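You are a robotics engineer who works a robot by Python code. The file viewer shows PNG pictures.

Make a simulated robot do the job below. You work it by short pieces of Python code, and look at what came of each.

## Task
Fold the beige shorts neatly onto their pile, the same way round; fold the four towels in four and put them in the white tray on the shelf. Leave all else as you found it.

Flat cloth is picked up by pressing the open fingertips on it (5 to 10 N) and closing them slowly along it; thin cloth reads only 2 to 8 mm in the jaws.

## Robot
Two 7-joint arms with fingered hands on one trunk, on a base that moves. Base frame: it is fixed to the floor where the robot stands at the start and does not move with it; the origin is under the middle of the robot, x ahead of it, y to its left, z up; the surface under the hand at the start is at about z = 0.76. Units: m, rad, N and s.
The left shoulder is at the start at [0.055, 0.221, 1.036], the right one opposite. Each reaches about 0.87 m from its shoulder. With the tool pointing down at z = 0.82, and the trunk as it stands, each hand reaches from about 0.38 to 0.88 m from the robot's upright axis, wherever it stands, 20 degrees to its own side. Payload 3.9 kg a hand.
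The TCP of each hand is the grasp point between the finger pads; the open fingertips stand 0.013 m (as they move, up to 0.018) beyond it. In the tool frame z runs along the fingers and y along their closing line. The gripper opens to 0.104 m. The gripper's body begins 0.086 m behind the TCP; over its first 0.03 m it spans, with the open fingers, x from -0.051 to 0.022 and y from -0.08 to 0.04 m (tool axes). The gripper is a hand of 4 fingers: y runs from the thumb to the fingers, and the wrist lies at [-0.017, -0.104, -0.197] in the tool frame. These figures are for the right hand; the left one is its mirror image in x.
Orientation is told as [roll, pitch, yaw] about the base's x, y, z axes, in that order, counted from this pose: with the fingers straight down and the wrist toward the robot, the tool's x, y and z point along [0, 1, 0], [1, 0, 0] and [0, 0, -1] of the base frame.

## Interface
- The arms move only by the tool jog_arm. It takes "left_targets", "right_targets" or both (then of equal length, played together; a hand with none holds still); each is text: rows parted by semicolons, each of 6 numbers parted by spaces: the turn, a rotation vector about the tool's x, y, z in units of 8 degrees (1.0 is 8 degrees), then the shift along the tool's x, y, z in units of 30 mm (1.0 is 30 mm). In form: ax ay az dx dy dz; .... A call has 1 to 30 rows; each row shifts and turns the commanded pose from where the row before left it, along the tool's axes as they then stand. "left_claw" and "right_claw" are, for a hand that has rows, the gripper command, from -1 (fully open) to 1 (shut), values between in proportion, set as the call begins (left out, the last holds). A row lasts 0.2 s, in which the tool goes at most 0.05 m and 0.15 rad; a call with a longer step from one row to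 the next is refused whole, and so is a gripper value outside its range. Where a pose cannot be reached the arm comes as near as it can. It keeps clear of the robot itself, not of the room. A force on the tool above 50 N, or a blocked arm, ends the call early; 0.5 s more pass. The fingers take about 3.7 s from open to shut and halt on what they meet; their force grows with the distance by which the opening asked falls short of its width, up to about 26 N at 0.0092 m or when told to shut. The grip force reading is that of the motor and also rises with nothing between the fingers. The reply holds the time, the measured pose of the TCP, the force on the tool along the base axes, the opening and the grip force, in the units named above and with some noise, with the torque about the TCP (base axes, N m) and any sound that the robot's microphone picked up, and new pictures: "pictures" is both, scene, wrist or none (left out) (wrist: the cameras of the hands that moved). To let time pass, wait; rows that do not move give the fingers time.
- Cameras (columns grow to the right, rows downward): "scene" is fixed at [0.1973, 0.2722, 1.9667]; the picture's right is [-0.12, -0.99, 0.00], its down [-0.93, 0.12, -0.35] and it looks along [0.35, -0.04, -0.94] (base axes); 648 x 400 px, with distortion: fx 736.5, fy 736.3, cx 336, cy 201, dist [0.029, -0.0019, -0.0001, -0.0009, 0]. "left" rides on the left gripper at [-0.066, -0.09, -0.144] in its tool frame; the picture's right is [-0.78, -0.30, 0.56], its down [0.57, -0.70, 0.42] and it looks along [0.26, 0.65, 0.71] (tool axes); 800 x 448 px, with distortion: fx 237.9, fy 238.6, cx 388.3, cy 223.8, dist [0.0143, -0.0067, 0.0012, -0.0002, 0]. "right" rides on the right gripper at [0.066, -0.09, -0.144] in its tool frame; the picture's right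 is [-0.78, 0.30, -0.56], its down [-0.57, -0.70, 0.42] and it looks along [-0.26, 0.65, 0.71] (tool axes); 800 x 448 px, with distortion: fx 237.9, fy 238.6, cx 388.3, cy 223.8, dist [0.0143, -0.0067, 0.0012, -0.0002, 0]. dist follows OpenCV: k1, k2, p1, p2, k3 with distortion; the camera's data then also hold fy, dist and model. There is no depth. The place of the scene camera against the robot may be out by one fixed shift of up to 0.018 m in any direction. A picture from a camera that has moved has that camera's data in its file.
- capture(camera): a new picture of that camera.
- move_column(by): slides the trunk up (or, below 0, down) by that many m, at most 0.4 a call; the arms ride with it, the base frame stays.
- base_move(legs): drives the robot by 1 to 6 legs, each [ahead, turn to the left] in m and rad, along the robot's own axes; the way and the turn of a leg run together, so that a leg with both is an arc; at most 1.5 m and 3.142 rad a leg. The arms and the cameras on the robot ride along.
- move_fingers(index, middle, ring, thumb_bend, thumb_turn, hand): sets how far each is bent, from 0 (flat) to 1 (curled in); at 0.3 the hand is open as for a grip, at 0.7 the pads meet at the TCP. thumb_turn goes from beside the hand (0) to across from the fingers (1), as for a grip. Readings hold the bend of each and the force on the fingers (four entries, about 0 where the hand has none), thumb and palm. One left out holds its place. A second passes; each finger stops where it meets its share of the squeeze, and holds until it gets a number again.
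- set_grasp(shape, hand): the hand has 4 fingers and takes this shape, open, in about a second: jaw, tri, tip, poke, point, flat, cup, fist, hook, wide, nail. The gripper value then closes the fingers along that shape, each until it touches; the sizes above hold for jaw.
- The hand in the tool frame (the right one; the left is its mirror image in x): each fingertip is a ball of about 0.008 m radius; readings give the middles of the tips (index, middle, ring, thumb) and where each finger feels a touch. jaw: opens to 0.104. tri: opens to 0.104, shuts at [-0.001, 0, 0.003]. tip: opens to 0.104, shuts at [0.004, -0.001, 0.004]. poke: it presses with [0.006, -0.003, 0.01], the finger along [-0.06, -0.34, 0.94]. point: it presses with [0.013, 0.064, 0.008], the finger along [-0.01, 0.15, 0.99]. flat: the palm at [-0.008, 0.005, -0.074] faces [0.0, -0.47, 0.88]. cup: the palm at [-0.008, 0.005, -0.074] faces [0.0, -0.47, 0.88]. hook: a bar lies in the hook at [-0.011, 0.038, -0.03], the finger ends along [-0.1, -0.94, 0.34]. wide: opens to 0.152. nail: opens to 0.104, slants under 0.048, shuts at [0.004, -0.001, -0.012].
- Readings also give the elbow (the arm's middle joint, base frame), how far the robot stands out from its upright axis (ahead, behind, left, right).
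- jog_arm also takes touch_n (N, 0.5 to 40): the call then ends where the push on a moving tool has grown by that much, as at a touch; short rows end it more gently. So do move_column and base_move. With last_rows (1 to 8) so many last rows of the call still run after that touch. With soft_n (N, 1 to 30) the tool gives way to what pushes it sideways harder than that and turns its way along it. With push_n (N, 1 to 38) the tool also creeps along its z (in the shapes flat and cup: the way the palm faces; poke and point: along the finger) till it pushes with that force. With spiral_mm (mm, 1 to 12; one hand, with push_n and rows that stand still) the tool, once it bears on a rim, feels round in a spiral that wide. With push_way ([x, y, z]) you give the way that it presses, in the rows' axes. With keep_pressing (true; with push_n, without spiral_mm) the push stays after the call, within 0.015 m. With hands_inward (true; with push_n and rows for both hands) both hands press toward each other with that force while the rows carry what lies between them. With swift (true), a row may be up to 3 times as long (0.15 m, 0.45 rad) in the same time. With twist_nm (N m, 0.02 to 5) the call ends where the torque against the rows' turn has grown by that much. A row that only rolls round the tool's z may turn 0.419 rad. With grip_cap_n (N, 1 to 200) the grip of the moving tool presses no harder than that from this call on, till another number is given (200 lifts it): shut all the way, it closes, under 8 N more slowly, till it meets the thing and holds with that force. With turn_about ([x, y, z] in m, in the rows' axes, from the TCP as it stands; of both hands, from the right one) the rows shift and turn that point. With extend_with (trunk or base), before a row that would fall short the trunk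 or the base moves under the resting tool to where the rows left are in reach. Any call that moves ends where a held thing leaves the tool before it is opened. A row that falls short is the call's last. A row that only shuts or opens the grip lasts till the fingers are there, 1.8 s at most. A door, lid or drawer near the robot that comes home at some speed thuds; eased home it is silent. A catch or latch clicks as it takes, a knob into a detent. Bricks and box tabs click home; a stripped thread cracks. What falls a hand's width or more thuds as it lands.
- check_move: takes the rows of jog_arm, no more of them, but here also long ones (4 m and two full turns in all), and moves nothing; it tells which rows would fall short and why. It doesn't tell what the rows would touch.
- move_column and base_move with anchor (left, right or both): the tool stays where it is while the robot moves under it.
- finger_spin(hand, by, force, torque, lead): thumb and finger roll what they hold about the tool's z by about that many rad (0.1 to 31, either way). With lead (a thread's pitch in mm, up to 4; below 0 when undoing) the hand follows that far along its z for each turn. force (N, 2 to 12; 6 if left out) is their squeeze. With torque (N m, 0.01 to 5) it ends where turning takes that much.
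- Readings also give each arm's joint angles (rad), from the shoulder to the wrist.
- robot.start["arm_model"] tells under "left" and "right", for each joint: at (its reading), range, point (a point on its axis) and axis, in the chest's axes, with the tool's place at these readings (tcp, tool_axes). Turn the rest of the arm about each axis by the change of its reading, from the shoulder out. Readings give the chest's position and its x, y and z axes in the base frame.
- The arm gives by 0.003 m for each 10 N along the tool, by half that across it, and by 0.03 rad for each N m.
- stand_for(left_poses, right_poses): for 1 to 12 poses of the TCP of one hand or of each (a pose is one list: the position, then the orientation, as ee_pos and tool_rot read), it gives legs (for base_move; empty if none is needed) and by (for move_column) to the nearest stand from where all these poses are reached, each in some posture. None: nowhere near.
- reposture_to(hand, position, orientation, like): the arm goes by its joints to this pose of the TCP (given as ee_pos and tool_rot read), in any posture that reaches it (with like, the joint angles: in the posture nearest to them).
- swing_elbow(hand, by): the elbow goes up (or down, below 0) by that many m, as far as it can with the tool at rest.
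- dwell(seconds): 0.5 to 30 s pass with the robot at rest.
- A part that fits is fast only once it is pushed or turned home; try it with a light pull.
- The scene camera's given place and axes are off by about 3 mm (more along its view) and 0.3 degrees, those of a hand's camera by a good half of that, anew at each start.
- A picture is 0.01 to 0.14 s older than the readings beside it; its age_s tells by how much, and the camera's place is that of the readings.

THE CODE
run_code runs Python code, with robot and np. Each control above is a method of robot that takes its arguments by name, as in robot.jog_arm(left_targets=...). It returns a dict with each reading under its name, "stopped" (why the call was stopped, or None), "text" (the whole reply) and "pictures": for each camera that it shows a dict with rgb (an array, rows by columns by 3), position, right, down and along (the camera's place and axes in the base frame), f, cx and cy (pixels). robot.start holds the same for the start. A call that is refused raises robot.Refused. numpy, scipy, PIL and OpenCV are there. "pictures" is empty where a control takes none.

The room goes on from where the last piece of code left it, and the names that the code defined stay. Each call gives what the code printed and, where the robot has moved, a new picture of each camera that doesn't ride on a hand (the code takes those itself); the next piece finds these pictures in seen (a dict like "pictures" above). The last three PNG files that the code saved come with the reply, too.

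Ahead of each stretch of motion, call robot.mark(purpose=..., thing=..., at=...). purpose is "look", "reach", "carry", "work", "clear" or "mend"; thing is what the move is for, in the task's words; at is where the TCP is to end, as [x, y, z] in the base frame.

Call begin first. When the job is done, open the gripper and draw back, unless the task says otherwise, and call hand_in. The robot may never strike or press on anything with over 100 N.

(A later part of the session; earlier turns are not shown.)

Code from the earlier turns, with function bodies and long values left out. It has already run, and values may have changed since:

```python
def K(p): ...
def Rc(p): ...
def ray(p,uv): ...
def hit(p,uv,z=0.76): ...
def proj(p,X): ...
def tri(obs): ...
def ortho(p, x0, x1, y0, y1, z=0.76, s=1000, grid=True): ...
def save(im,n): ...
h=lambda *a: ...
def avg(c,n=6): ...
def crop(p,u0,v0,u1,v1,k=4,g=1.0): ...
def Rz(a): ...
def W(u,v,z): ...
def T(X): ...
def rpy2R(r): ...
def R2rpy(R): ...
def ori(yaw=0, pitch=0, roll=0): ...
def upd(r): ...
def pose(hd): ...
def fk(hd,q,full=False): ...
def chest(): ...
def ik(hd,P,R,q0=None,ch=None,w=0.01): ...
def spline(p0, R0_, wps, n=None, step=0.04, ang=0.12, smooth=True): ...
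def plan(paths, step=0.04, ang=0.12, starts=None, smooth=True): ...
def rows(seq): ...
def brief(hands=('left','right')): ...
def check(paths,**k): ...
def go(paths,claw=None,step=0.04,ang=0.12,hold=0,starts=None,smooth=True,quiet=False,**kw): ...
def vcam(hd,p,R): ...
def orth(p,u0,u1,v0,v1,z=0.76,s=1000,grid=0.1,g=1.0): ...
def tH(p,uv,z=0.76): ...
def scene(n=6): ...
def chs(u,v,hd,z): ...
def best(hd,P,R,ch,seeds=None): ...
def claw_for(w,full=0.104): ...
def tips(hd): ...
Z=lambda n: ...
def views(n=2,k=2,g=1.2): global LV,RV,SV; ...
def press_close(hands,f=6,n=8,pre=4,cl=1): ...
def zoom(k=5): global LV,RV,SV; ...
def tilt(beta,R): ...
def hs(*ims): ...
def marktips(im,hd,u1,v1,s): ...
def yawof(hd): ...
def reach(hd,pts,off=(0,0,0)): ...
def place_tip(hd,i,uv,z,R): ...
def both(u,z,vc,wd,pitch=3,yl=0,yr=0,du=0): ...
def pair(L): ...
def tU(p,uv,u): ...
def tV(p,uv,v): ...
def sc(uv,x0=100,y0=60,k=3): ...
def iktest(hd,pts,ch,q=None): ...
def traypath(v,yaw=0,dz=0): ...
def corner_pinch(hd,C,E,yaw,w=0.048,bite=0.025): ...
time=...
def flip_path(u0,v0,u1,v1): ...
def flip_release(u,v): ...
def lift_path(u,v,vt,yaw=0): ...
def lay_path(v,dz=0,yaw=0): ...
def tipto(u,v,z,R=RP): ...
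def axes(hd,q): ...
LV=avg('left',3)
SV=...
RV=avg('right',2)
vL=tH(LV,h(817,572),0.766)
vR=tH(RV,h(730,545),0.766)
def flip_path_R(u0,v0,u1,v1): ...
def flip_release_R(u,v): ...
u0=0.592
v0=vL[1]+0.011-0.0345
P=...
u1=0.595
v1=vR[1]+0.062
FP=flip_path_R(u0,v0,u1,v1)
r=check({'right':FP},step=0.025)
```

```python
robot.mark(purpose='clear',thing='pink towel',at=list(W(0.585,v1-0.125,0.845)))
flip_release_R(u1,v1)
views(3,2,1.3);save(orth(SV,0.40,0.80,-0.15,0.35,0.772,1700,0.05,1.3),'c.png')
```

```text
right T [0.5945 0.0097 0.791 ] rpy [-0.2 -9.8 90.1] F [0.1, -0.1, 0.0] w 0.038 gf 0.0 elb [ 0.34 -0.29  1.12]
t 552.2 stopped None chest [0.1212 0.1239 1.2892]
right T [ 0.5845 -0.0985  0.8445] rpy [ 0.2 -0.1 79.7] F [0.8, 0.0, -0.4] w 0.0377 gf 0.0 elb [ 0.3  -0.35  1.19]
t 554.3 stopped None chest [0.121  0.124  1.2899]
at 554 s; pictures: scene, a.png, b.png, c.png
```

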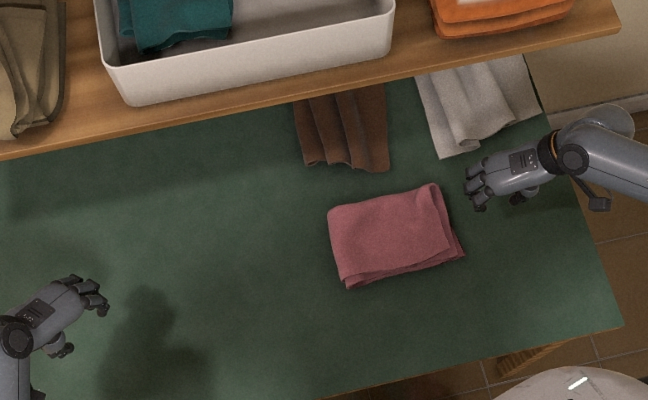

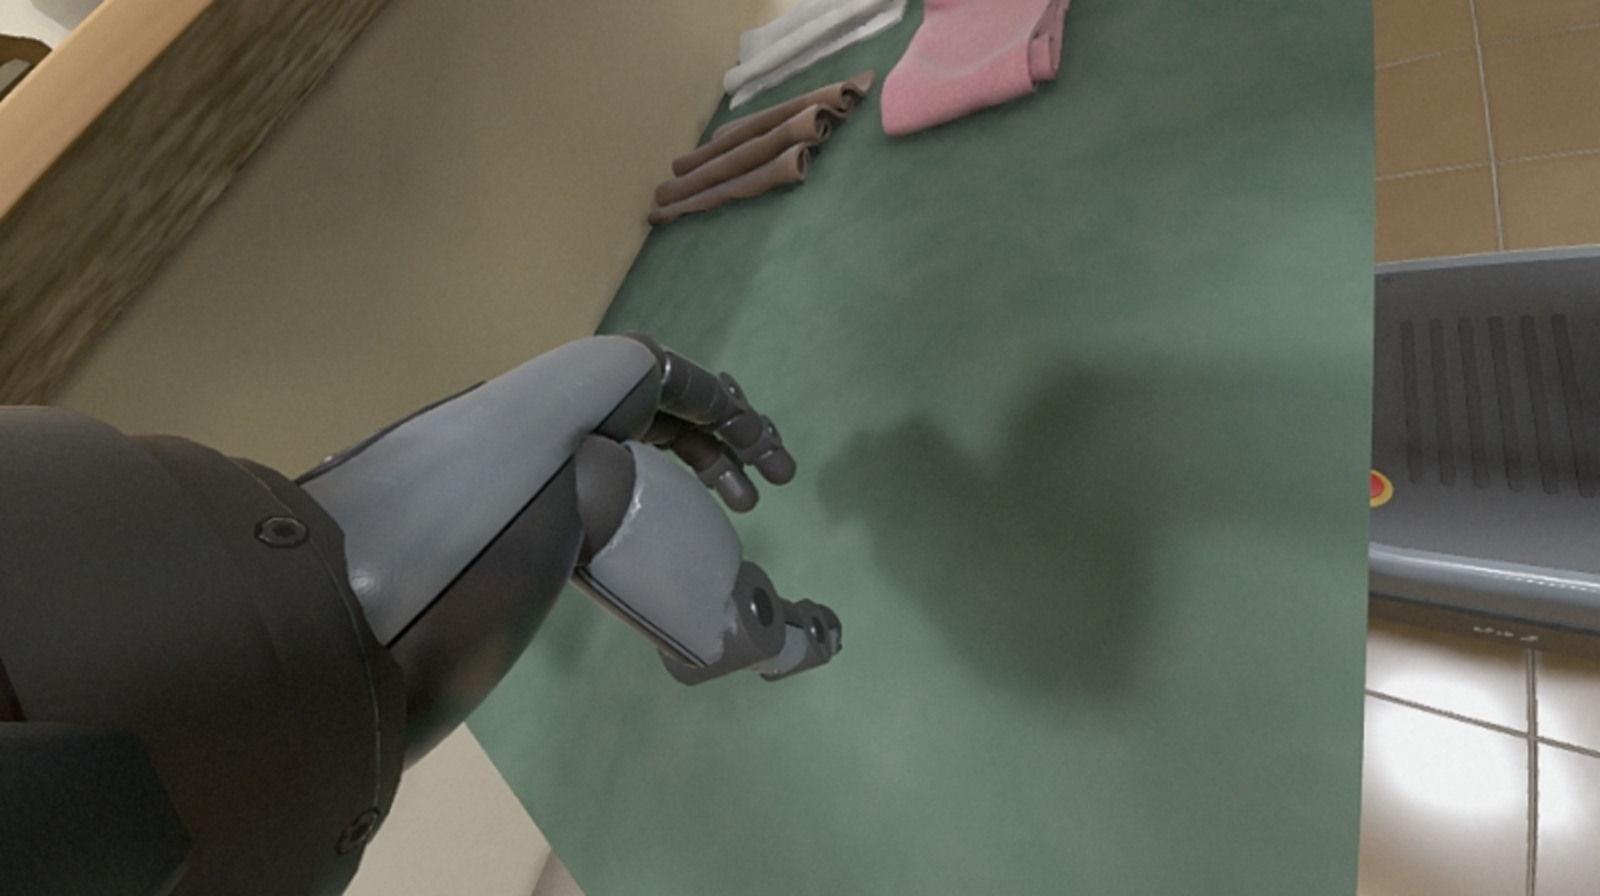

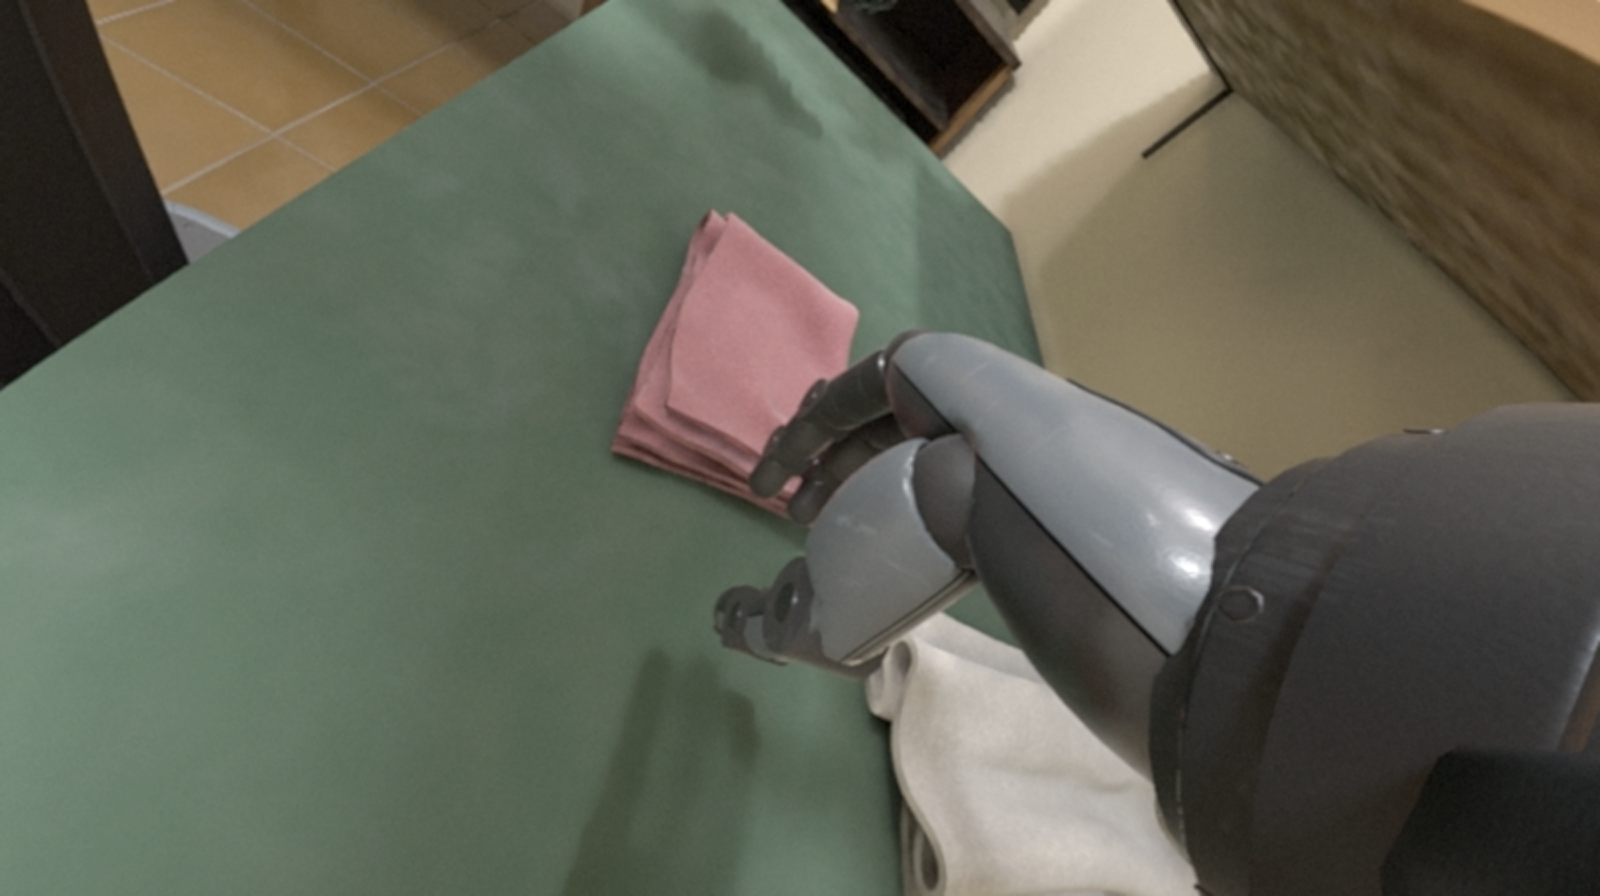

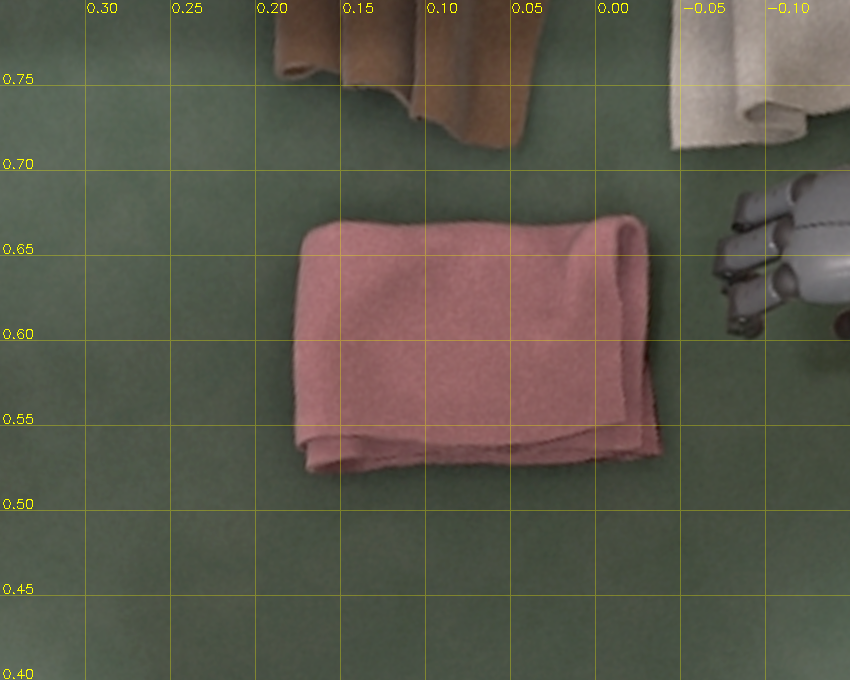

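```python
pu,pv=0.595,-0.009
robot.mark(purpose='reach',thing='pink towel',at=list(W(pu,pv,0.78)))
P={'left':[(W(0.57,0.28,0.88),ori(-75,-3)),(W(pu,pv+0.05,0.845),ori(-89,-6)),(W(pu,pv+0.003,0.81),ori(-90,-7)),(W(pu,pv,0.783),ori(-90,-7))],
   'right':[(W(0.565,-0.19,0.85),ori(65,0)),(W(0.555,-0.225,0.85),ori(55,0)),(W(0.555,-0.228,0.85),ori(55,0)),(W(0.555,-0.23,0.85),ori(55,0))]}
r=check(P,step=0.04,ang=0.14)
if 'every row' in r['text']:
    go(P,step=0.04,ang=0.14,claw={'left':claw_for(0.061)})
    print(tips('left').round(3));views(2,2,1.3)
```

```text
16 rows: every row is in reach
left fingertips at the last pose, as now bent (base frame): [[0.586, 0.022, 0.776], [0.607, 0.024, 0.776], [0.628, 0.026, 0.78], [0.589, 0.089, 0.785]]
right fingertips at the last pose, as now bent (base frame): [[0.581, -0.141, 0.846], [0.599, -0.151, 0.847], [0.617, -0.161, 0.85], [0.564, -0.192, 0.847]]
left T [ 0.5952 -0.0099  0.7847] rpy [ -0.2   7.1 -89.9] F [-0.4, 0.6, -0.8] w 0.0609 gf 0.1 elb [0.38 0.33 1.07]
right T [ 0.5556 -0.2297  0.8499] rpy [-0.1 -0.1 55.2] F [1.1, -0.2, -0.3] w 0.0377 gf 0.1 elb [ 0.24 -0.38  1.26]
t 558.0 stopped None chest [0.1214 0.1237 1.289 ]
[[ 0.585 -0.047  0.776]
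 [ 0.606 -0.047  0.776]
 [ 0.628 -0.049  0.78 ]
 [ 0.596  0.03   0.787]]
at 558 s; pictures: scene, a.png, b.png
```

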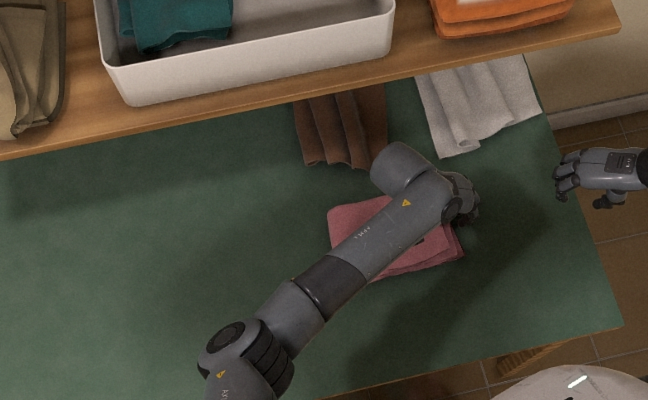

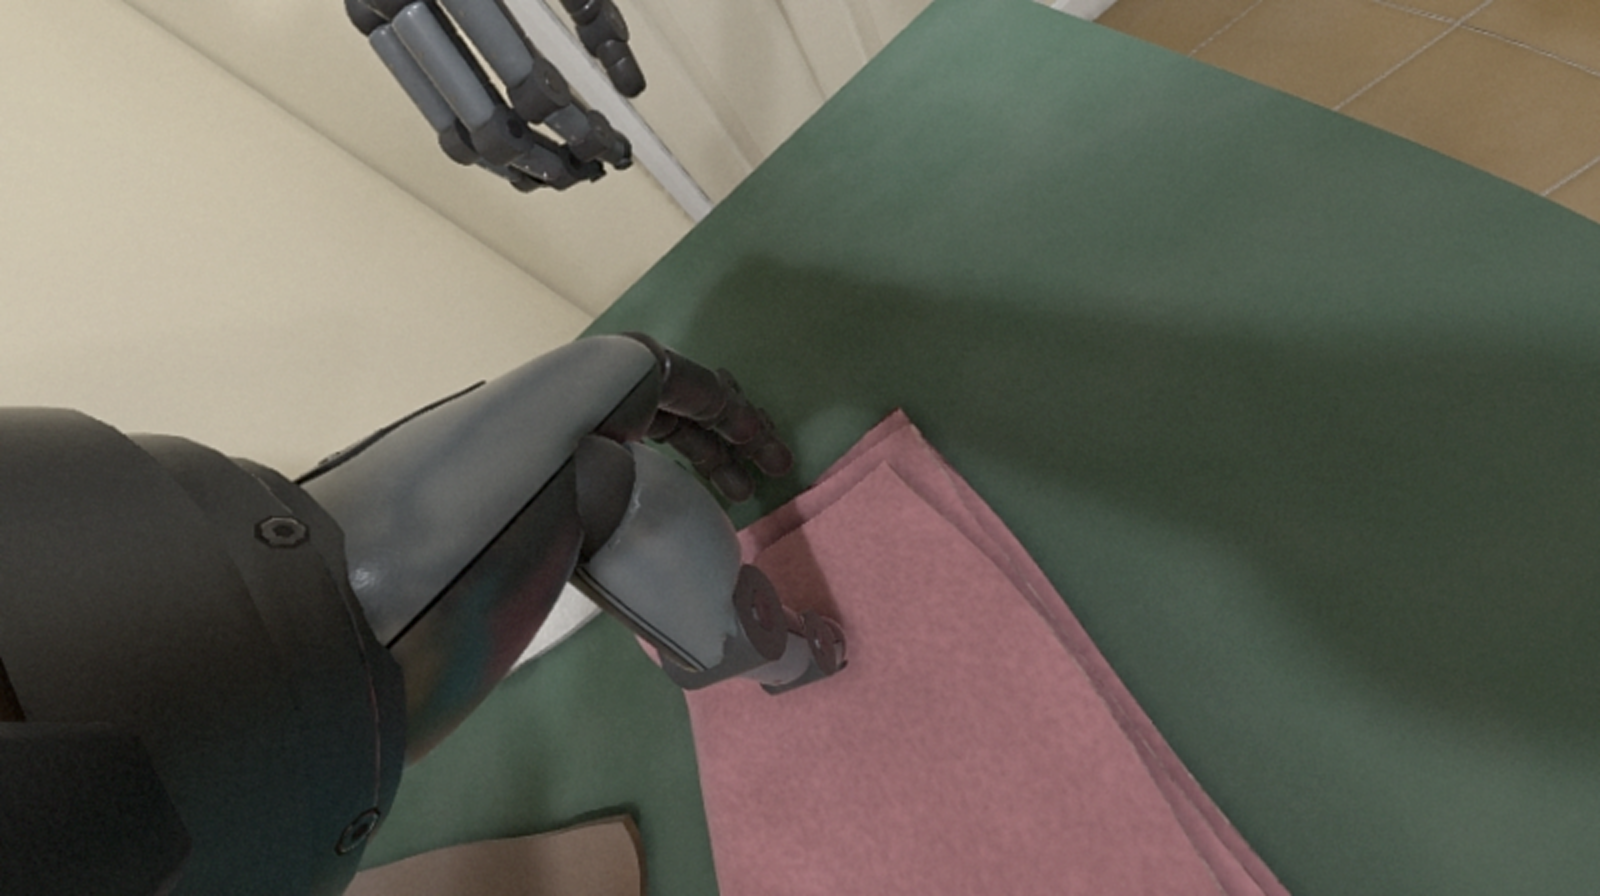

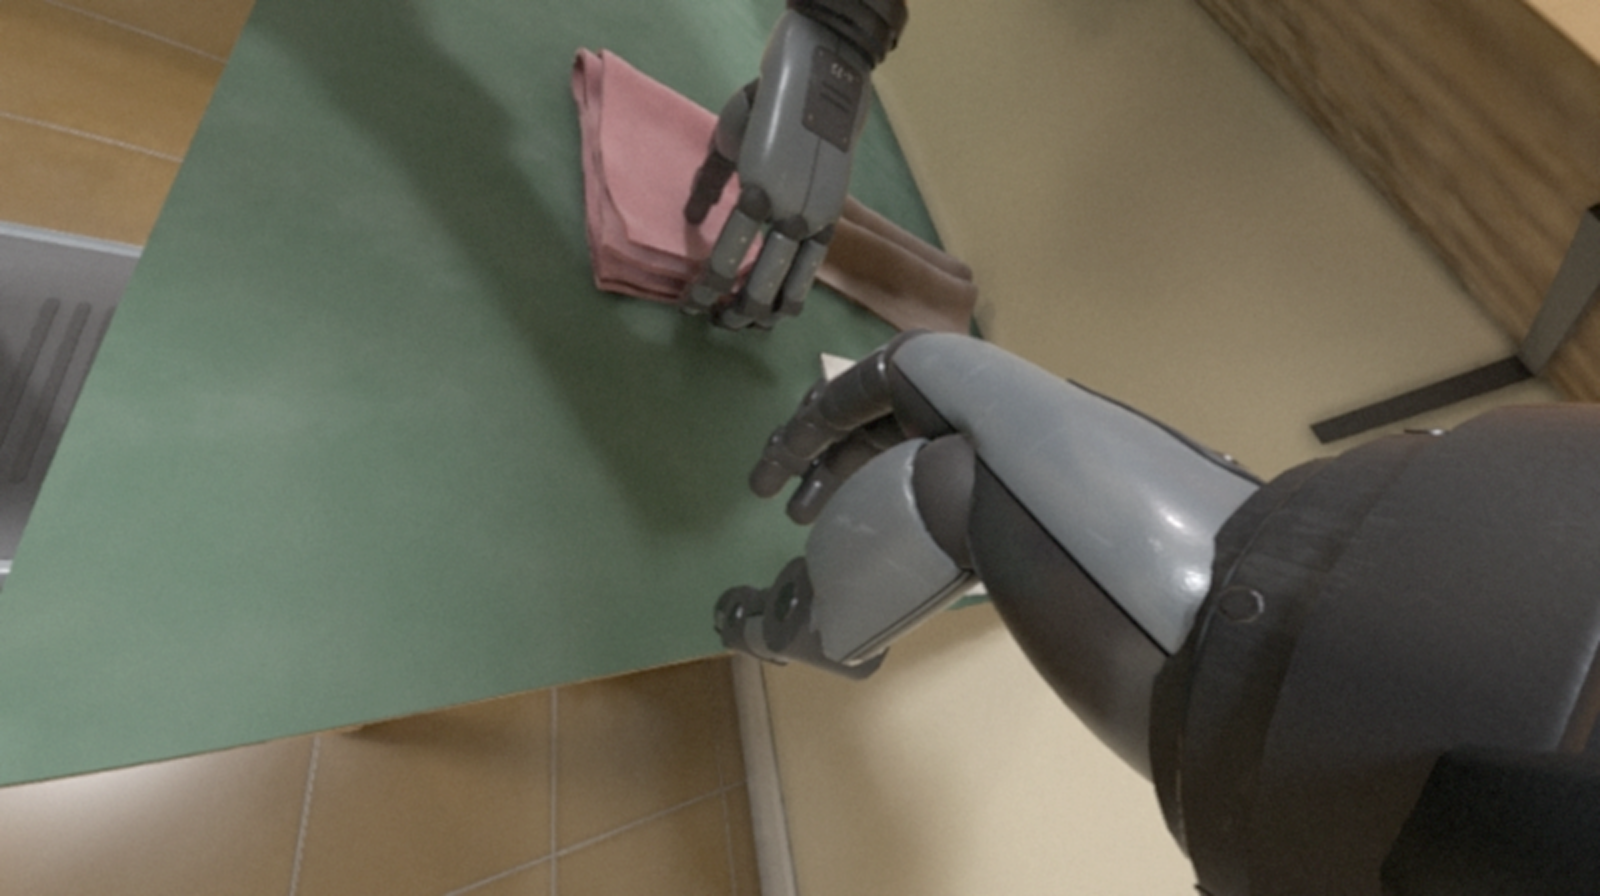

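```python
pv=-0.005
go({'left':[(W(pu,pv,0.78),ori(-90,-7))]},step=0.01,quiet=True)
press_close(['left'],f=6,n=7,pre=4)
views(2,2,1.3);a=crop(LV,300,130,560,380,3,1.3);b=crop(RV,250,0,480,221,3,1.3)
save(a,'a.png');save(b,'b.png')
robot.mark(purpose='carry',thing='pink towel',at=list(W(0.955,0.15,1.135)))
go({'left':[(W(pu,pv+0.017,0.825),ori(-90,-5))]},step=0.015)
RV=avg('right',3);save(crop(RV,230,0,500,221,5,1.3),'c.png')
```

```text
left T [ 0.5952 -0.0043  0.7741] rpy [ -0.1   7.1 -89.9] F [-0.2, -0.7, 3.2] w 0.0592 gf 0.1 elb [0.38 0.33 1.07]
t 559.9 stopped None chest [0.121  0.1236 1.289 ]
left T [ 0.5956 -0.0015  0.7749] rpy [  0.1   7.4 -89.9] F [0.4, 5.0, 6.9] w 0.0 gf 26.2 elb [0.38 0.33 1.07]
t 564.1 stopped None chest [0.1208 0.1245 1.2888]
left [[0.59, 0.001, 0.773], [0.607, 0.0, 0.772], [0.624, -0.002, 0.775], [0.595, 0.025, 0.775]]
left T [0.5943 0.0104 0.8221] rpy [  0.    4.5 -90.2] F [-0.2, 0.5, -1.2] w 0.0 gf 26.6 elb [0.38 0.36 1.07]
t 565.6 stopped None chest [0.1213 0.1235 1.2889]
at 566 s; pictures: scene, a.png, b.png, c.png
```

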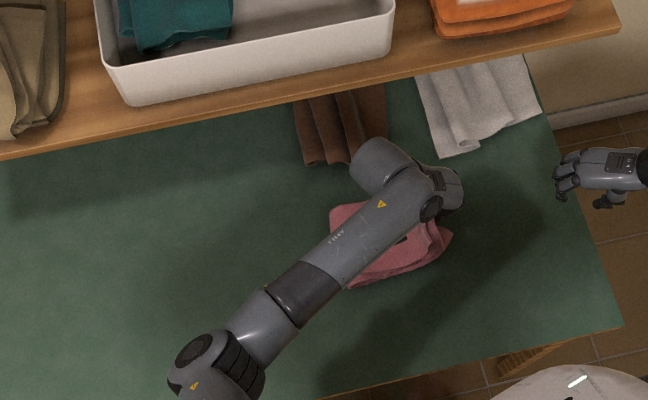

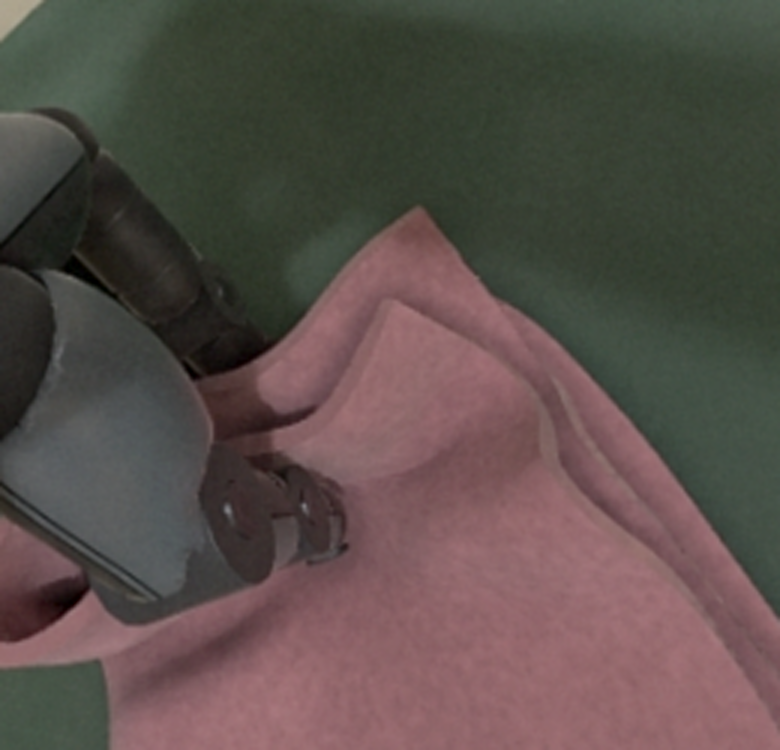

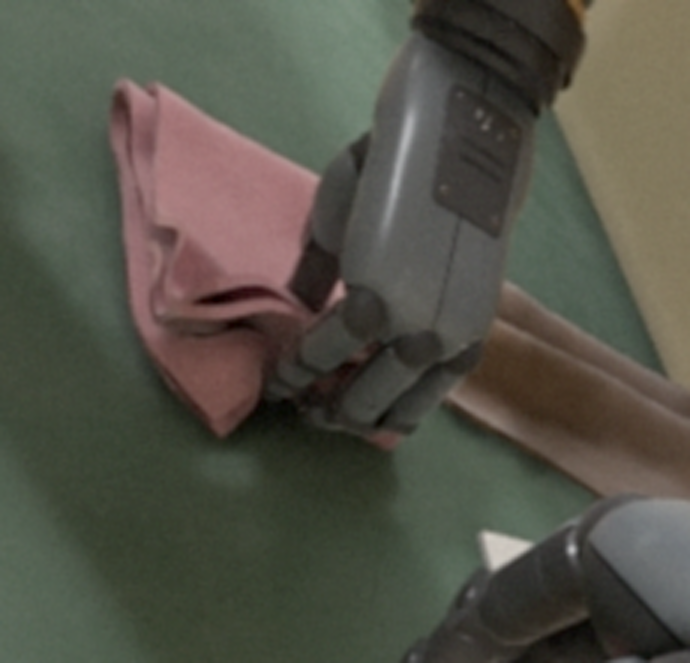

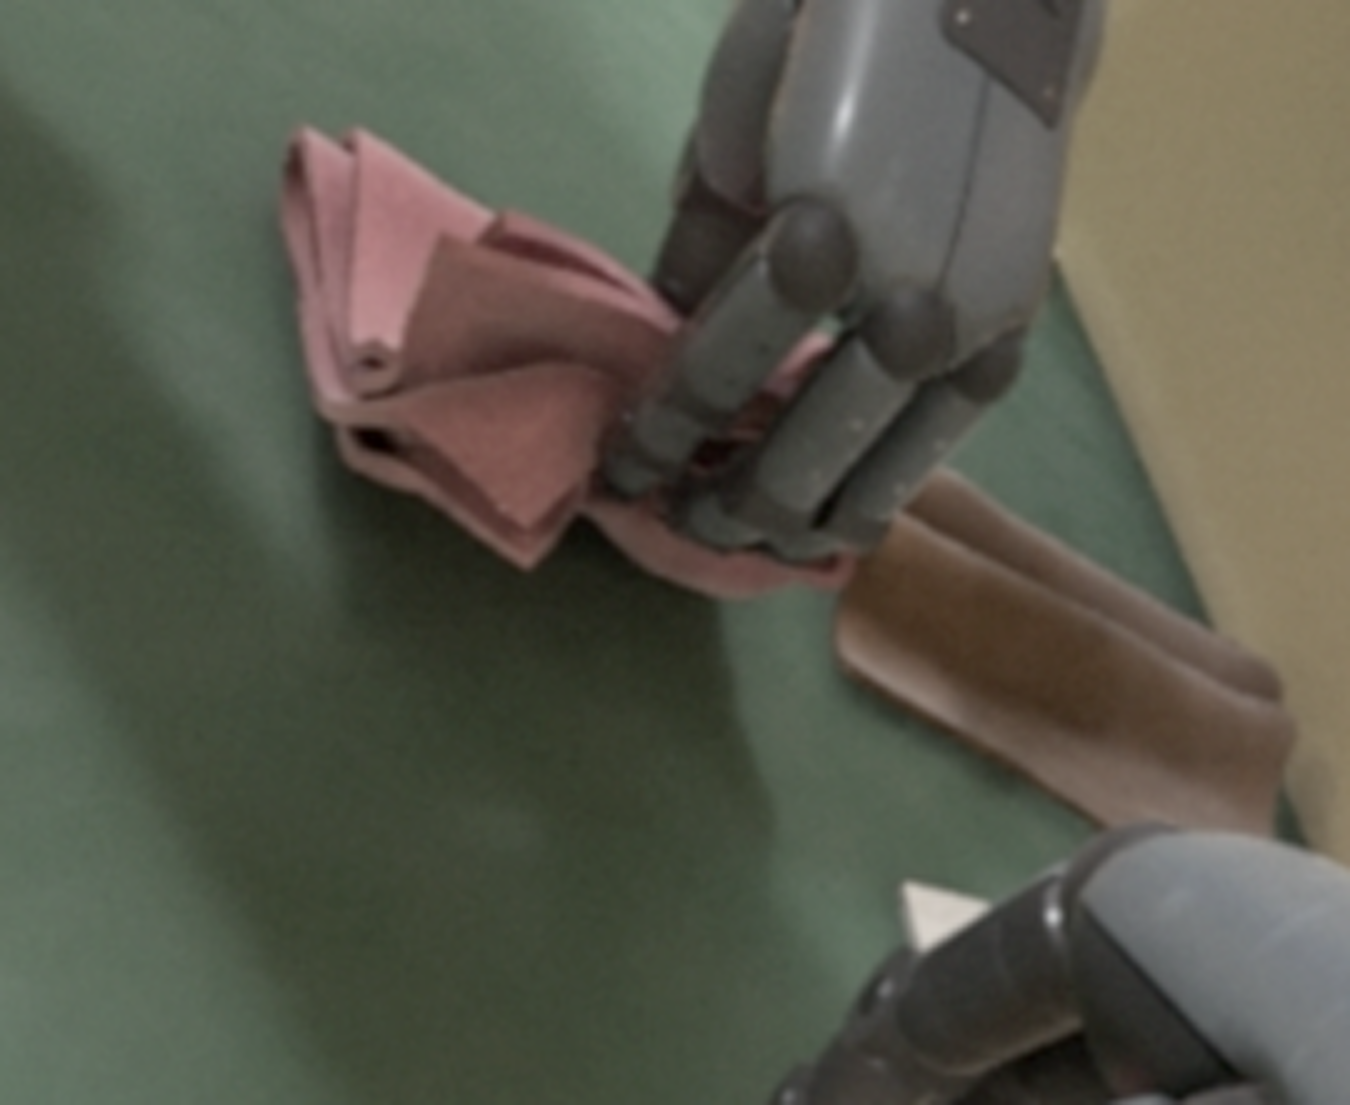

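```python
vt=0.155
LP=lift_path(pu,pv,vt)
r=check({'left':LP[1:7]},step=0.035)
if 'every row' in r['text']:
    go({'left':[(W(pu+0.003,pv+0.05,0.90),ori(-88,0)),(W(0.597,0.095,0.995),ori(-76,8))]},step=0.025)
    views(2,2,1.3);save(crop(SV,220,60,520,320,3,1.3),'c.png')
```

```text
21 rows: every row is in reach
left fingertips at the last pose, as now bent (base frame): [[0.746, 0.231, 1.375], [0.744, 0.249, 1.375], [0.741, 0.267, 1.379], [0.733, 0.236, 1.355]]
left T [0.5972 0.0956 0.9949] rpy [  0.1  -7.9 -75.9] F [-0.2, 0.6, -1.2] w 0.0 gf 25.8 elb [0.34 0.46 1.07]
t 567.8 stopped None chest [0.1213 0.1236 1.2889]
at 569 s; pictures: scene, a.png, b.png, c.png
```

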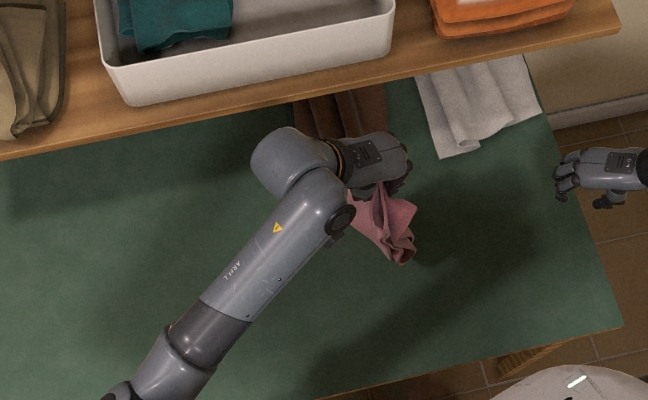

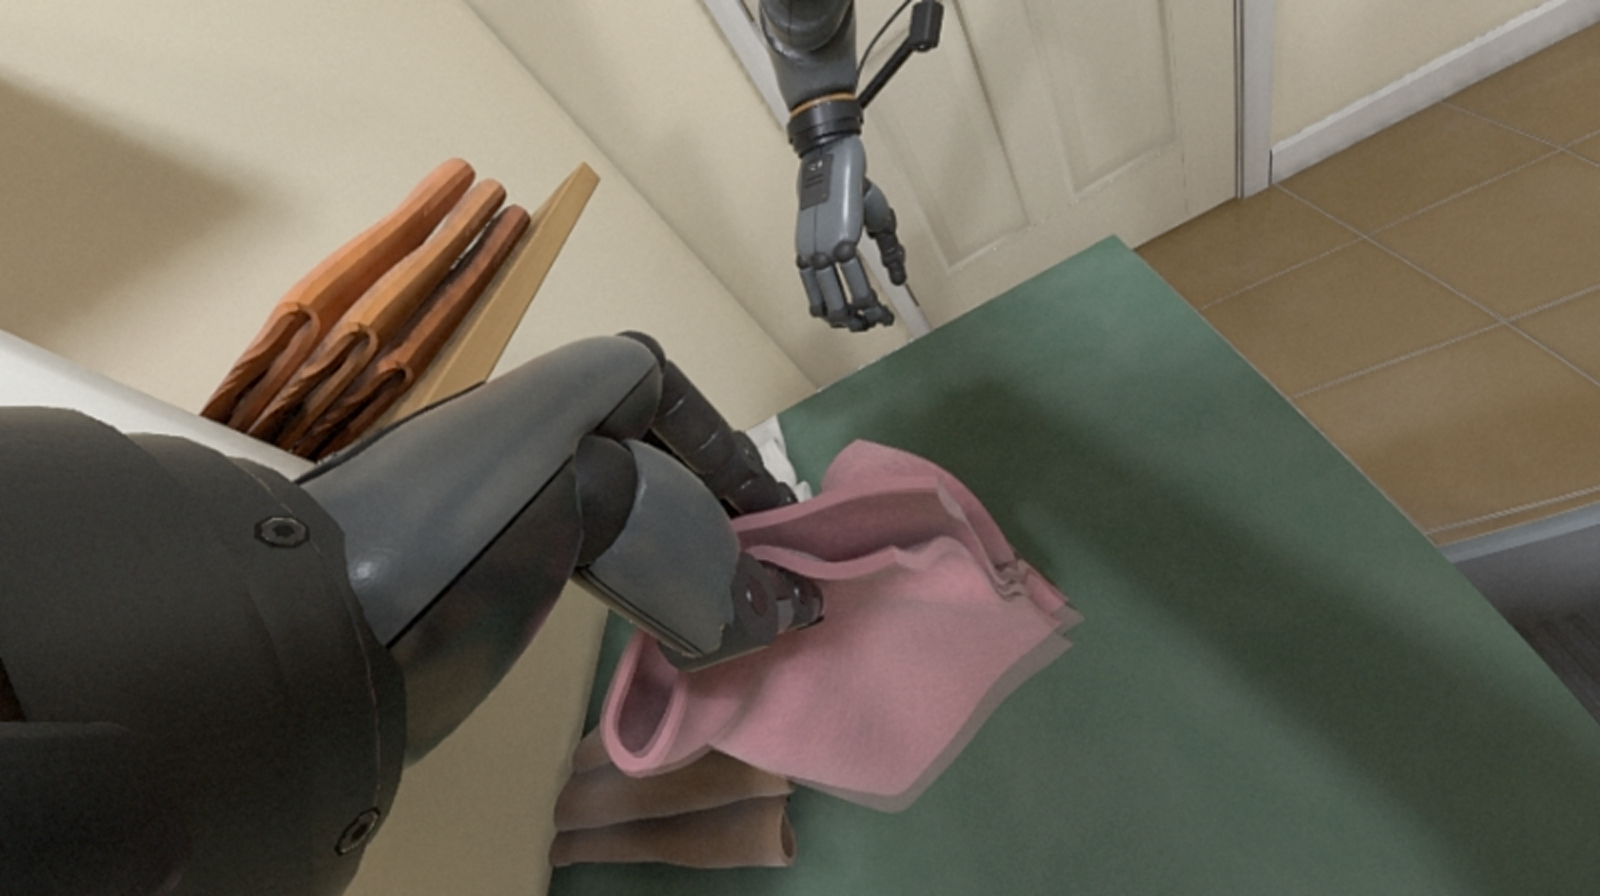

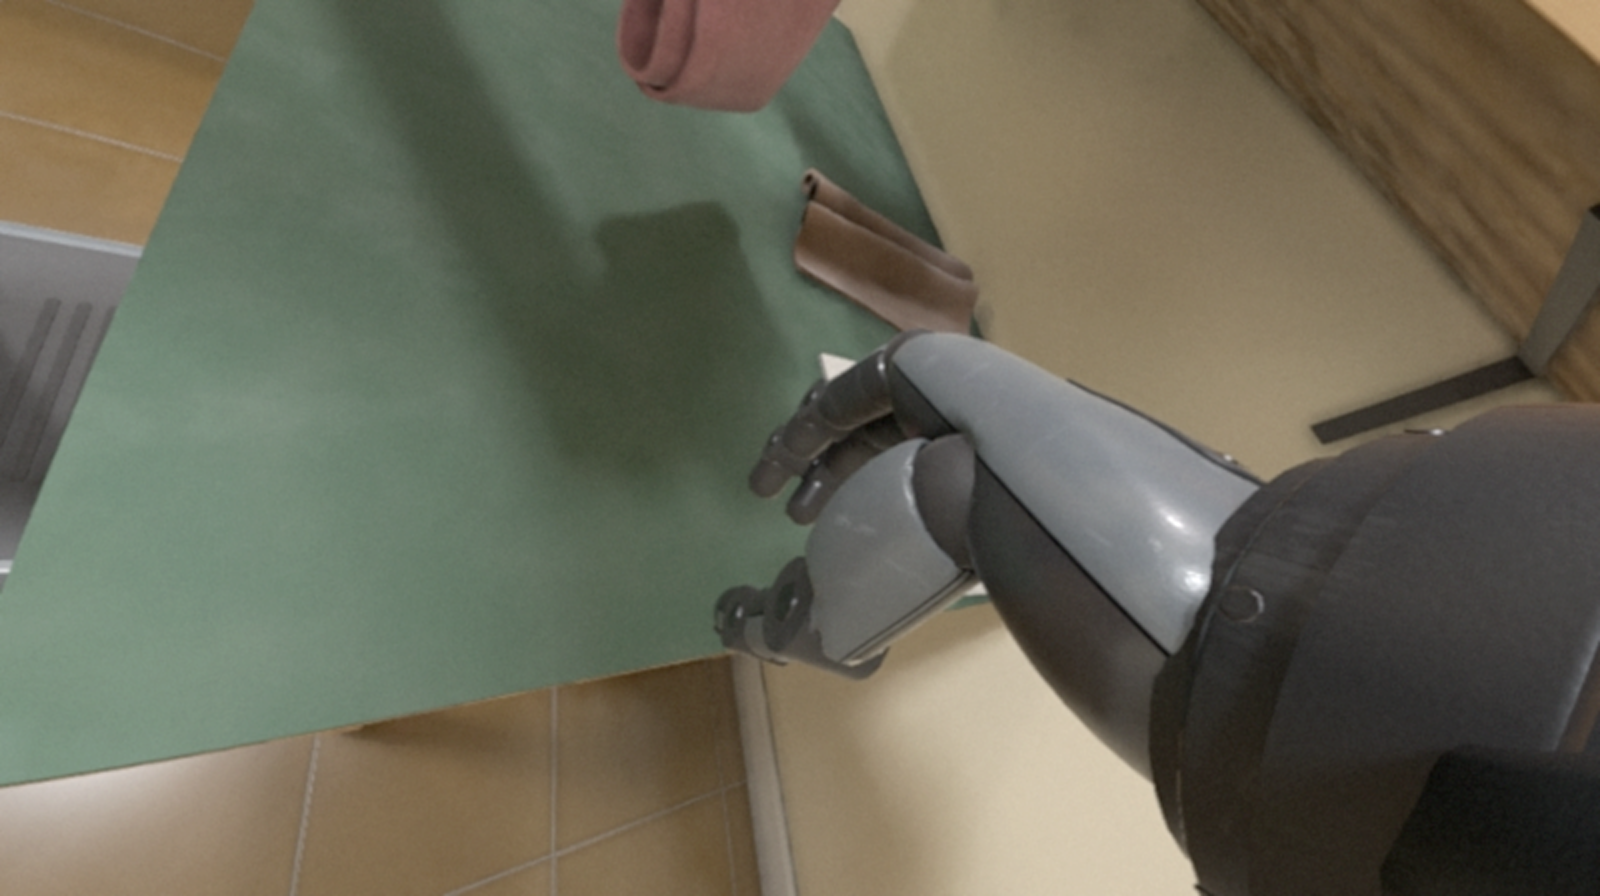

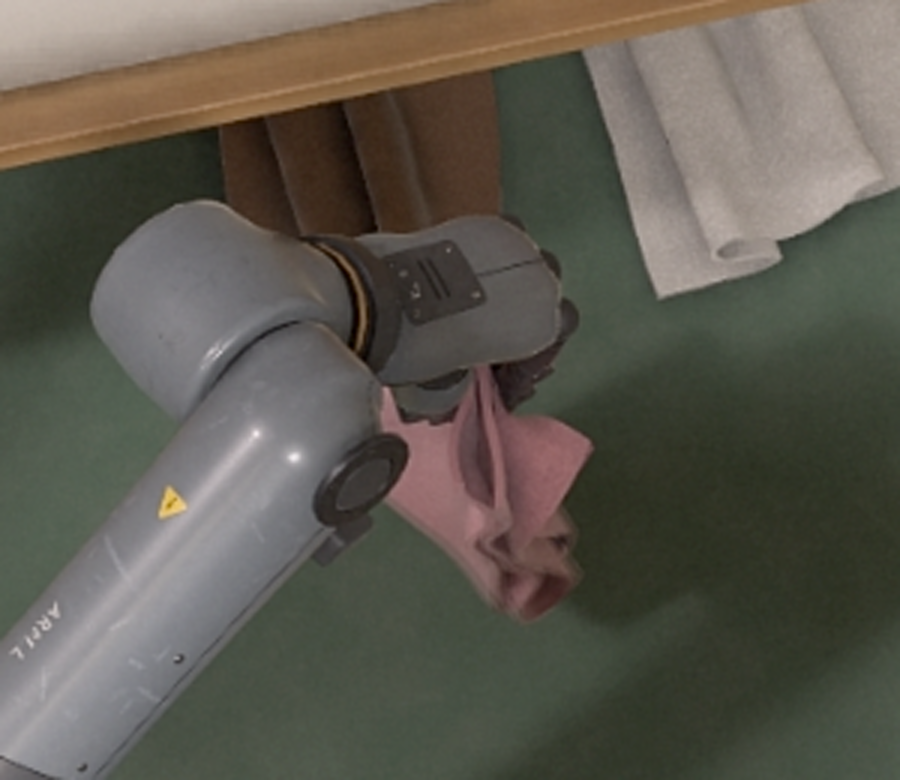

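```python
time.sleep(1.5);views(3,2,1.3);save(crop(SV,220,60,520,320,3,1.3),'c.png')
print(LV['position'])
```

```text
[0.483  0.2392 1.1244]
at 572 s; pictures: a.png, b.png, c.png
```

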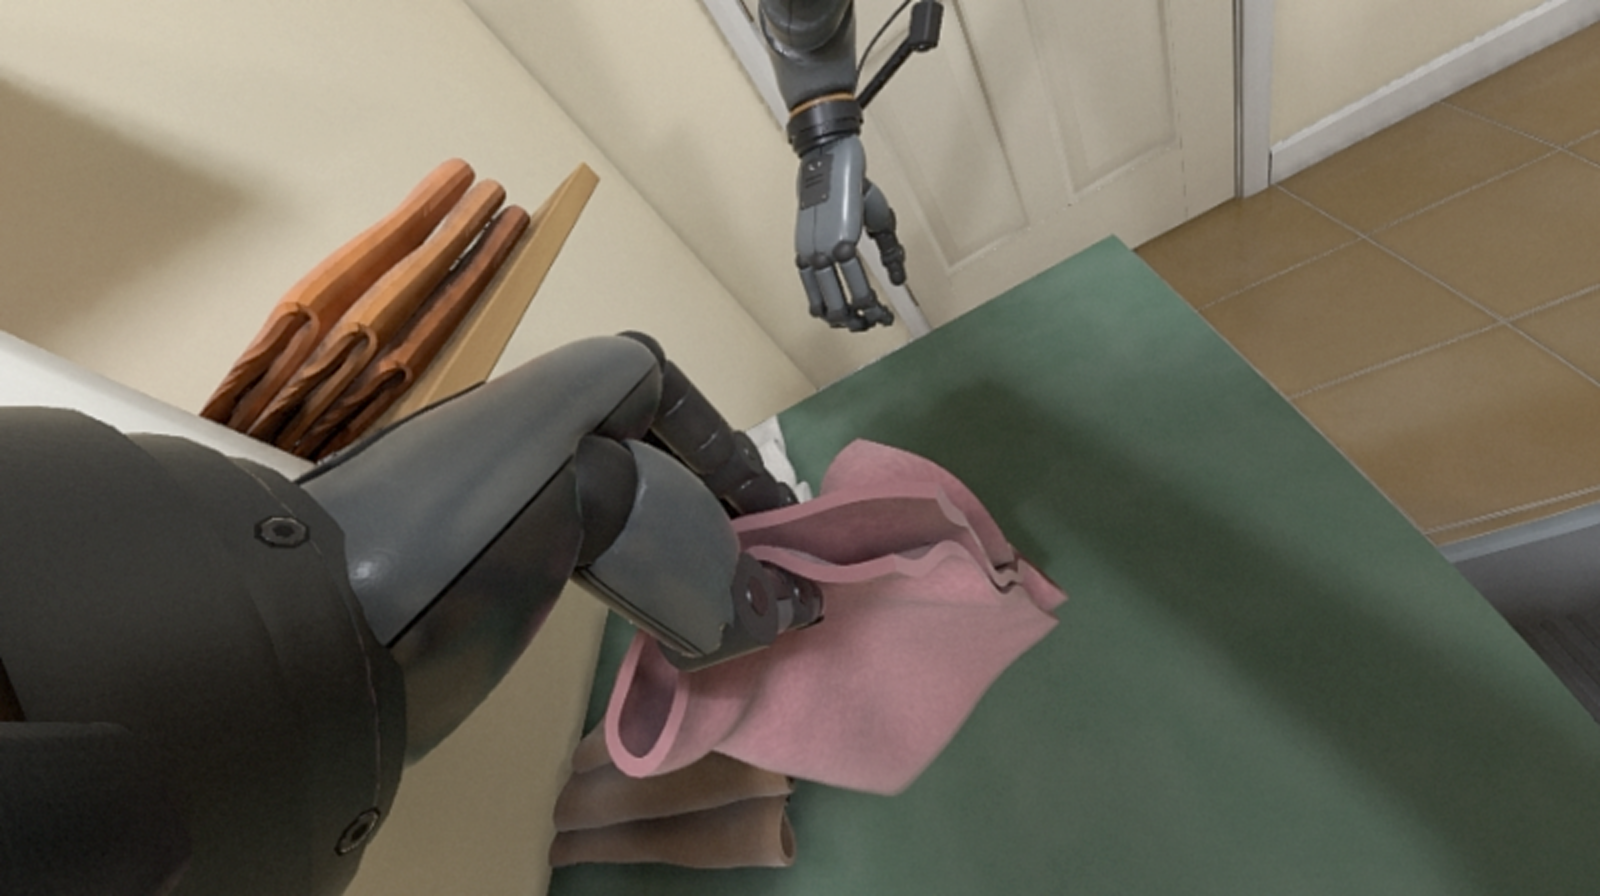

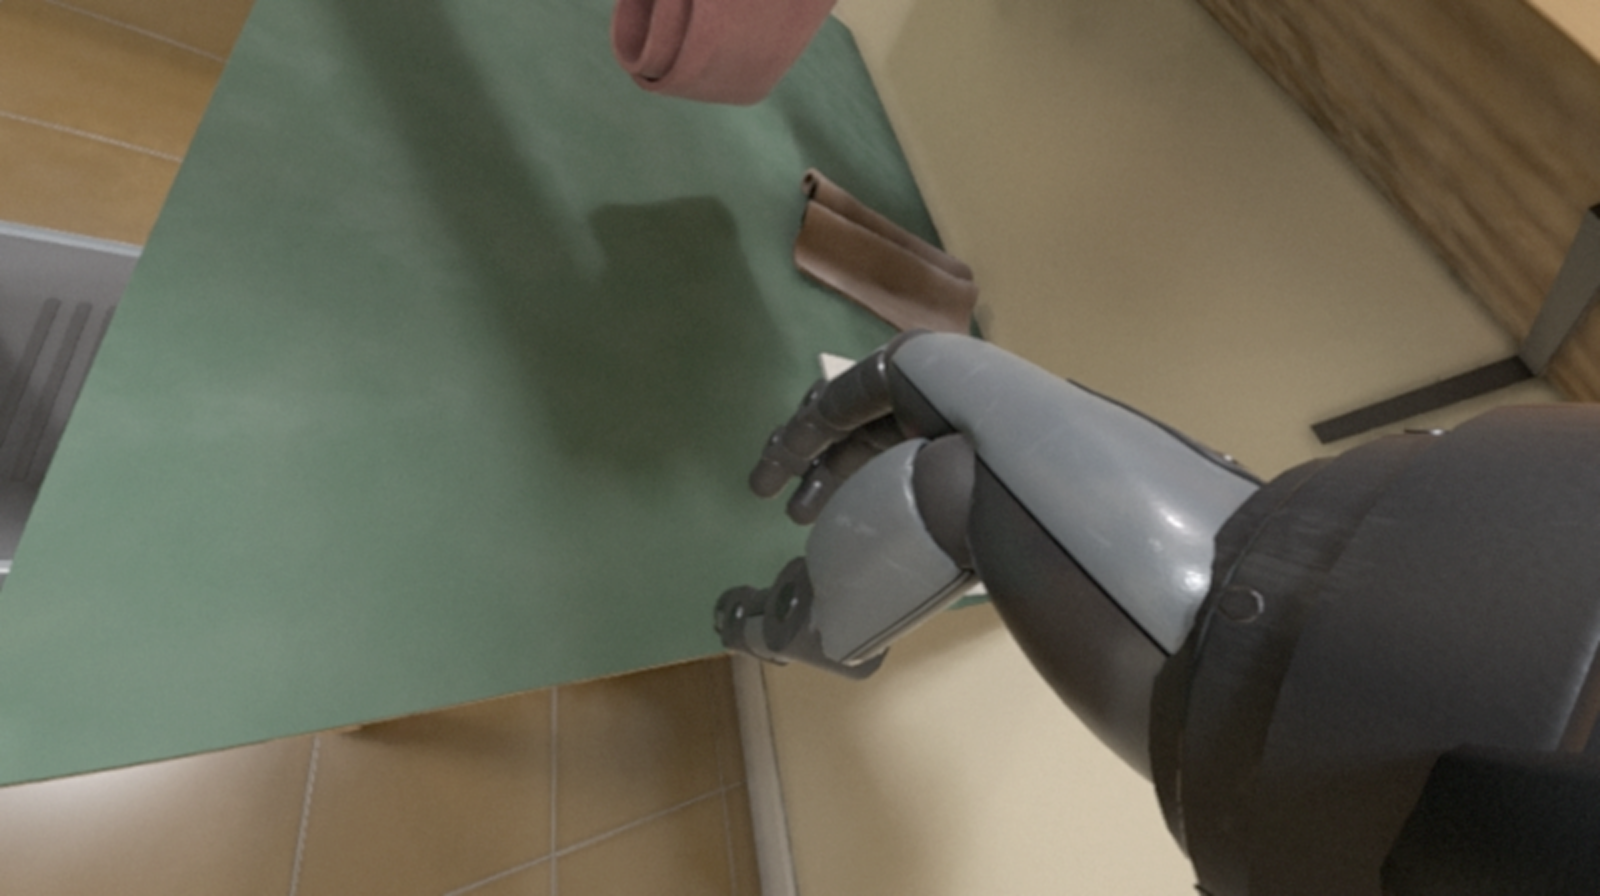

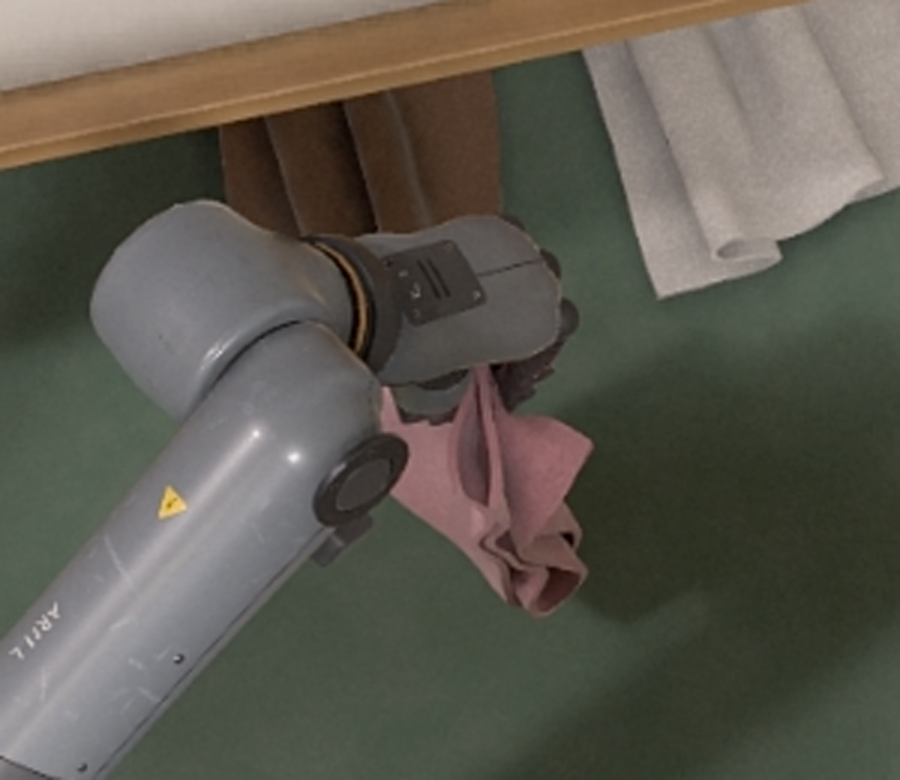

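```python
X,e=tri([(LV,h(1066,600)),(SV,sc((540,614),220,60,3)),(RV,h(618,55))]);print(T(X).round(3),np.round(e,3))
X,e=tri([(LV,h(895,790)),(RV,h(745,90))]);print(T(X).round(3),np.round(e,3))
for z in (0.82,0.84,0.86):print(z,tH(LV,h(895,794),z).round(3),tH(LV,h(1058,622),z).round(3))
```

```text
[0.527 0.082 0.832] [0.001 0.    0.001]
[0.644 0.157 0.823] [0.002 0.002]
0.82 [0.648 0.158 0.82 ] [0.535 0.089 0.82 ]
0.84 [0.638 0.159 0.84 ] [0.533 0.095 0.84 ]
0.86 [0.629 0.161 0.86 ] [0.531 0.102 0.86 ]
at 572 s; pictures: none, as the robot has not moved
```

```python
yw=-12
P=[(W(0.605,0.105,1.09),ori(-55,22)),(W(0.625,0.13,1.21),ori(-32,40)),(W(0.685,vt,1.352),ori(-16,57)),(W(0.765,vt,1.38),ori(yw,60)),(W(0.818,vt,1.374),ori(yw,58)),(W(0.812,vt,1.338),ori(yw,49)),(W(0.79,vt,1.31),ori(yw,40))]
r=check({'left':P},step=0.033)
if 'every row' in r['text']:
    go({'left':P},step=0.033)
    time.sleep(1);views(2,2,1.2);save(crop(SV,80,0,460,160,4,1.1),'c.png')
```

```text
20 rows: every row is in reach
left fingertips at the last pose, as now bent (base frame): [[0.77, 0.234, 1.307], [0.773, 0.251, 1.307], [0.772, 0.269, 1.31], [0.753, 0.243, 1.293]]
left T [0.7905 0.1566 1.309 ] rpy [  0.  -40.2 -12. ] F [0.0, 0.4, -1.2] w 0.0 gf 25.7 elb [0.43 0.37 1.12]
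t 576.5 stopped None chest [0.1211 0.1238 1.2891]
at 578 s; pictures: scene, a.png, b.png, c.png
```

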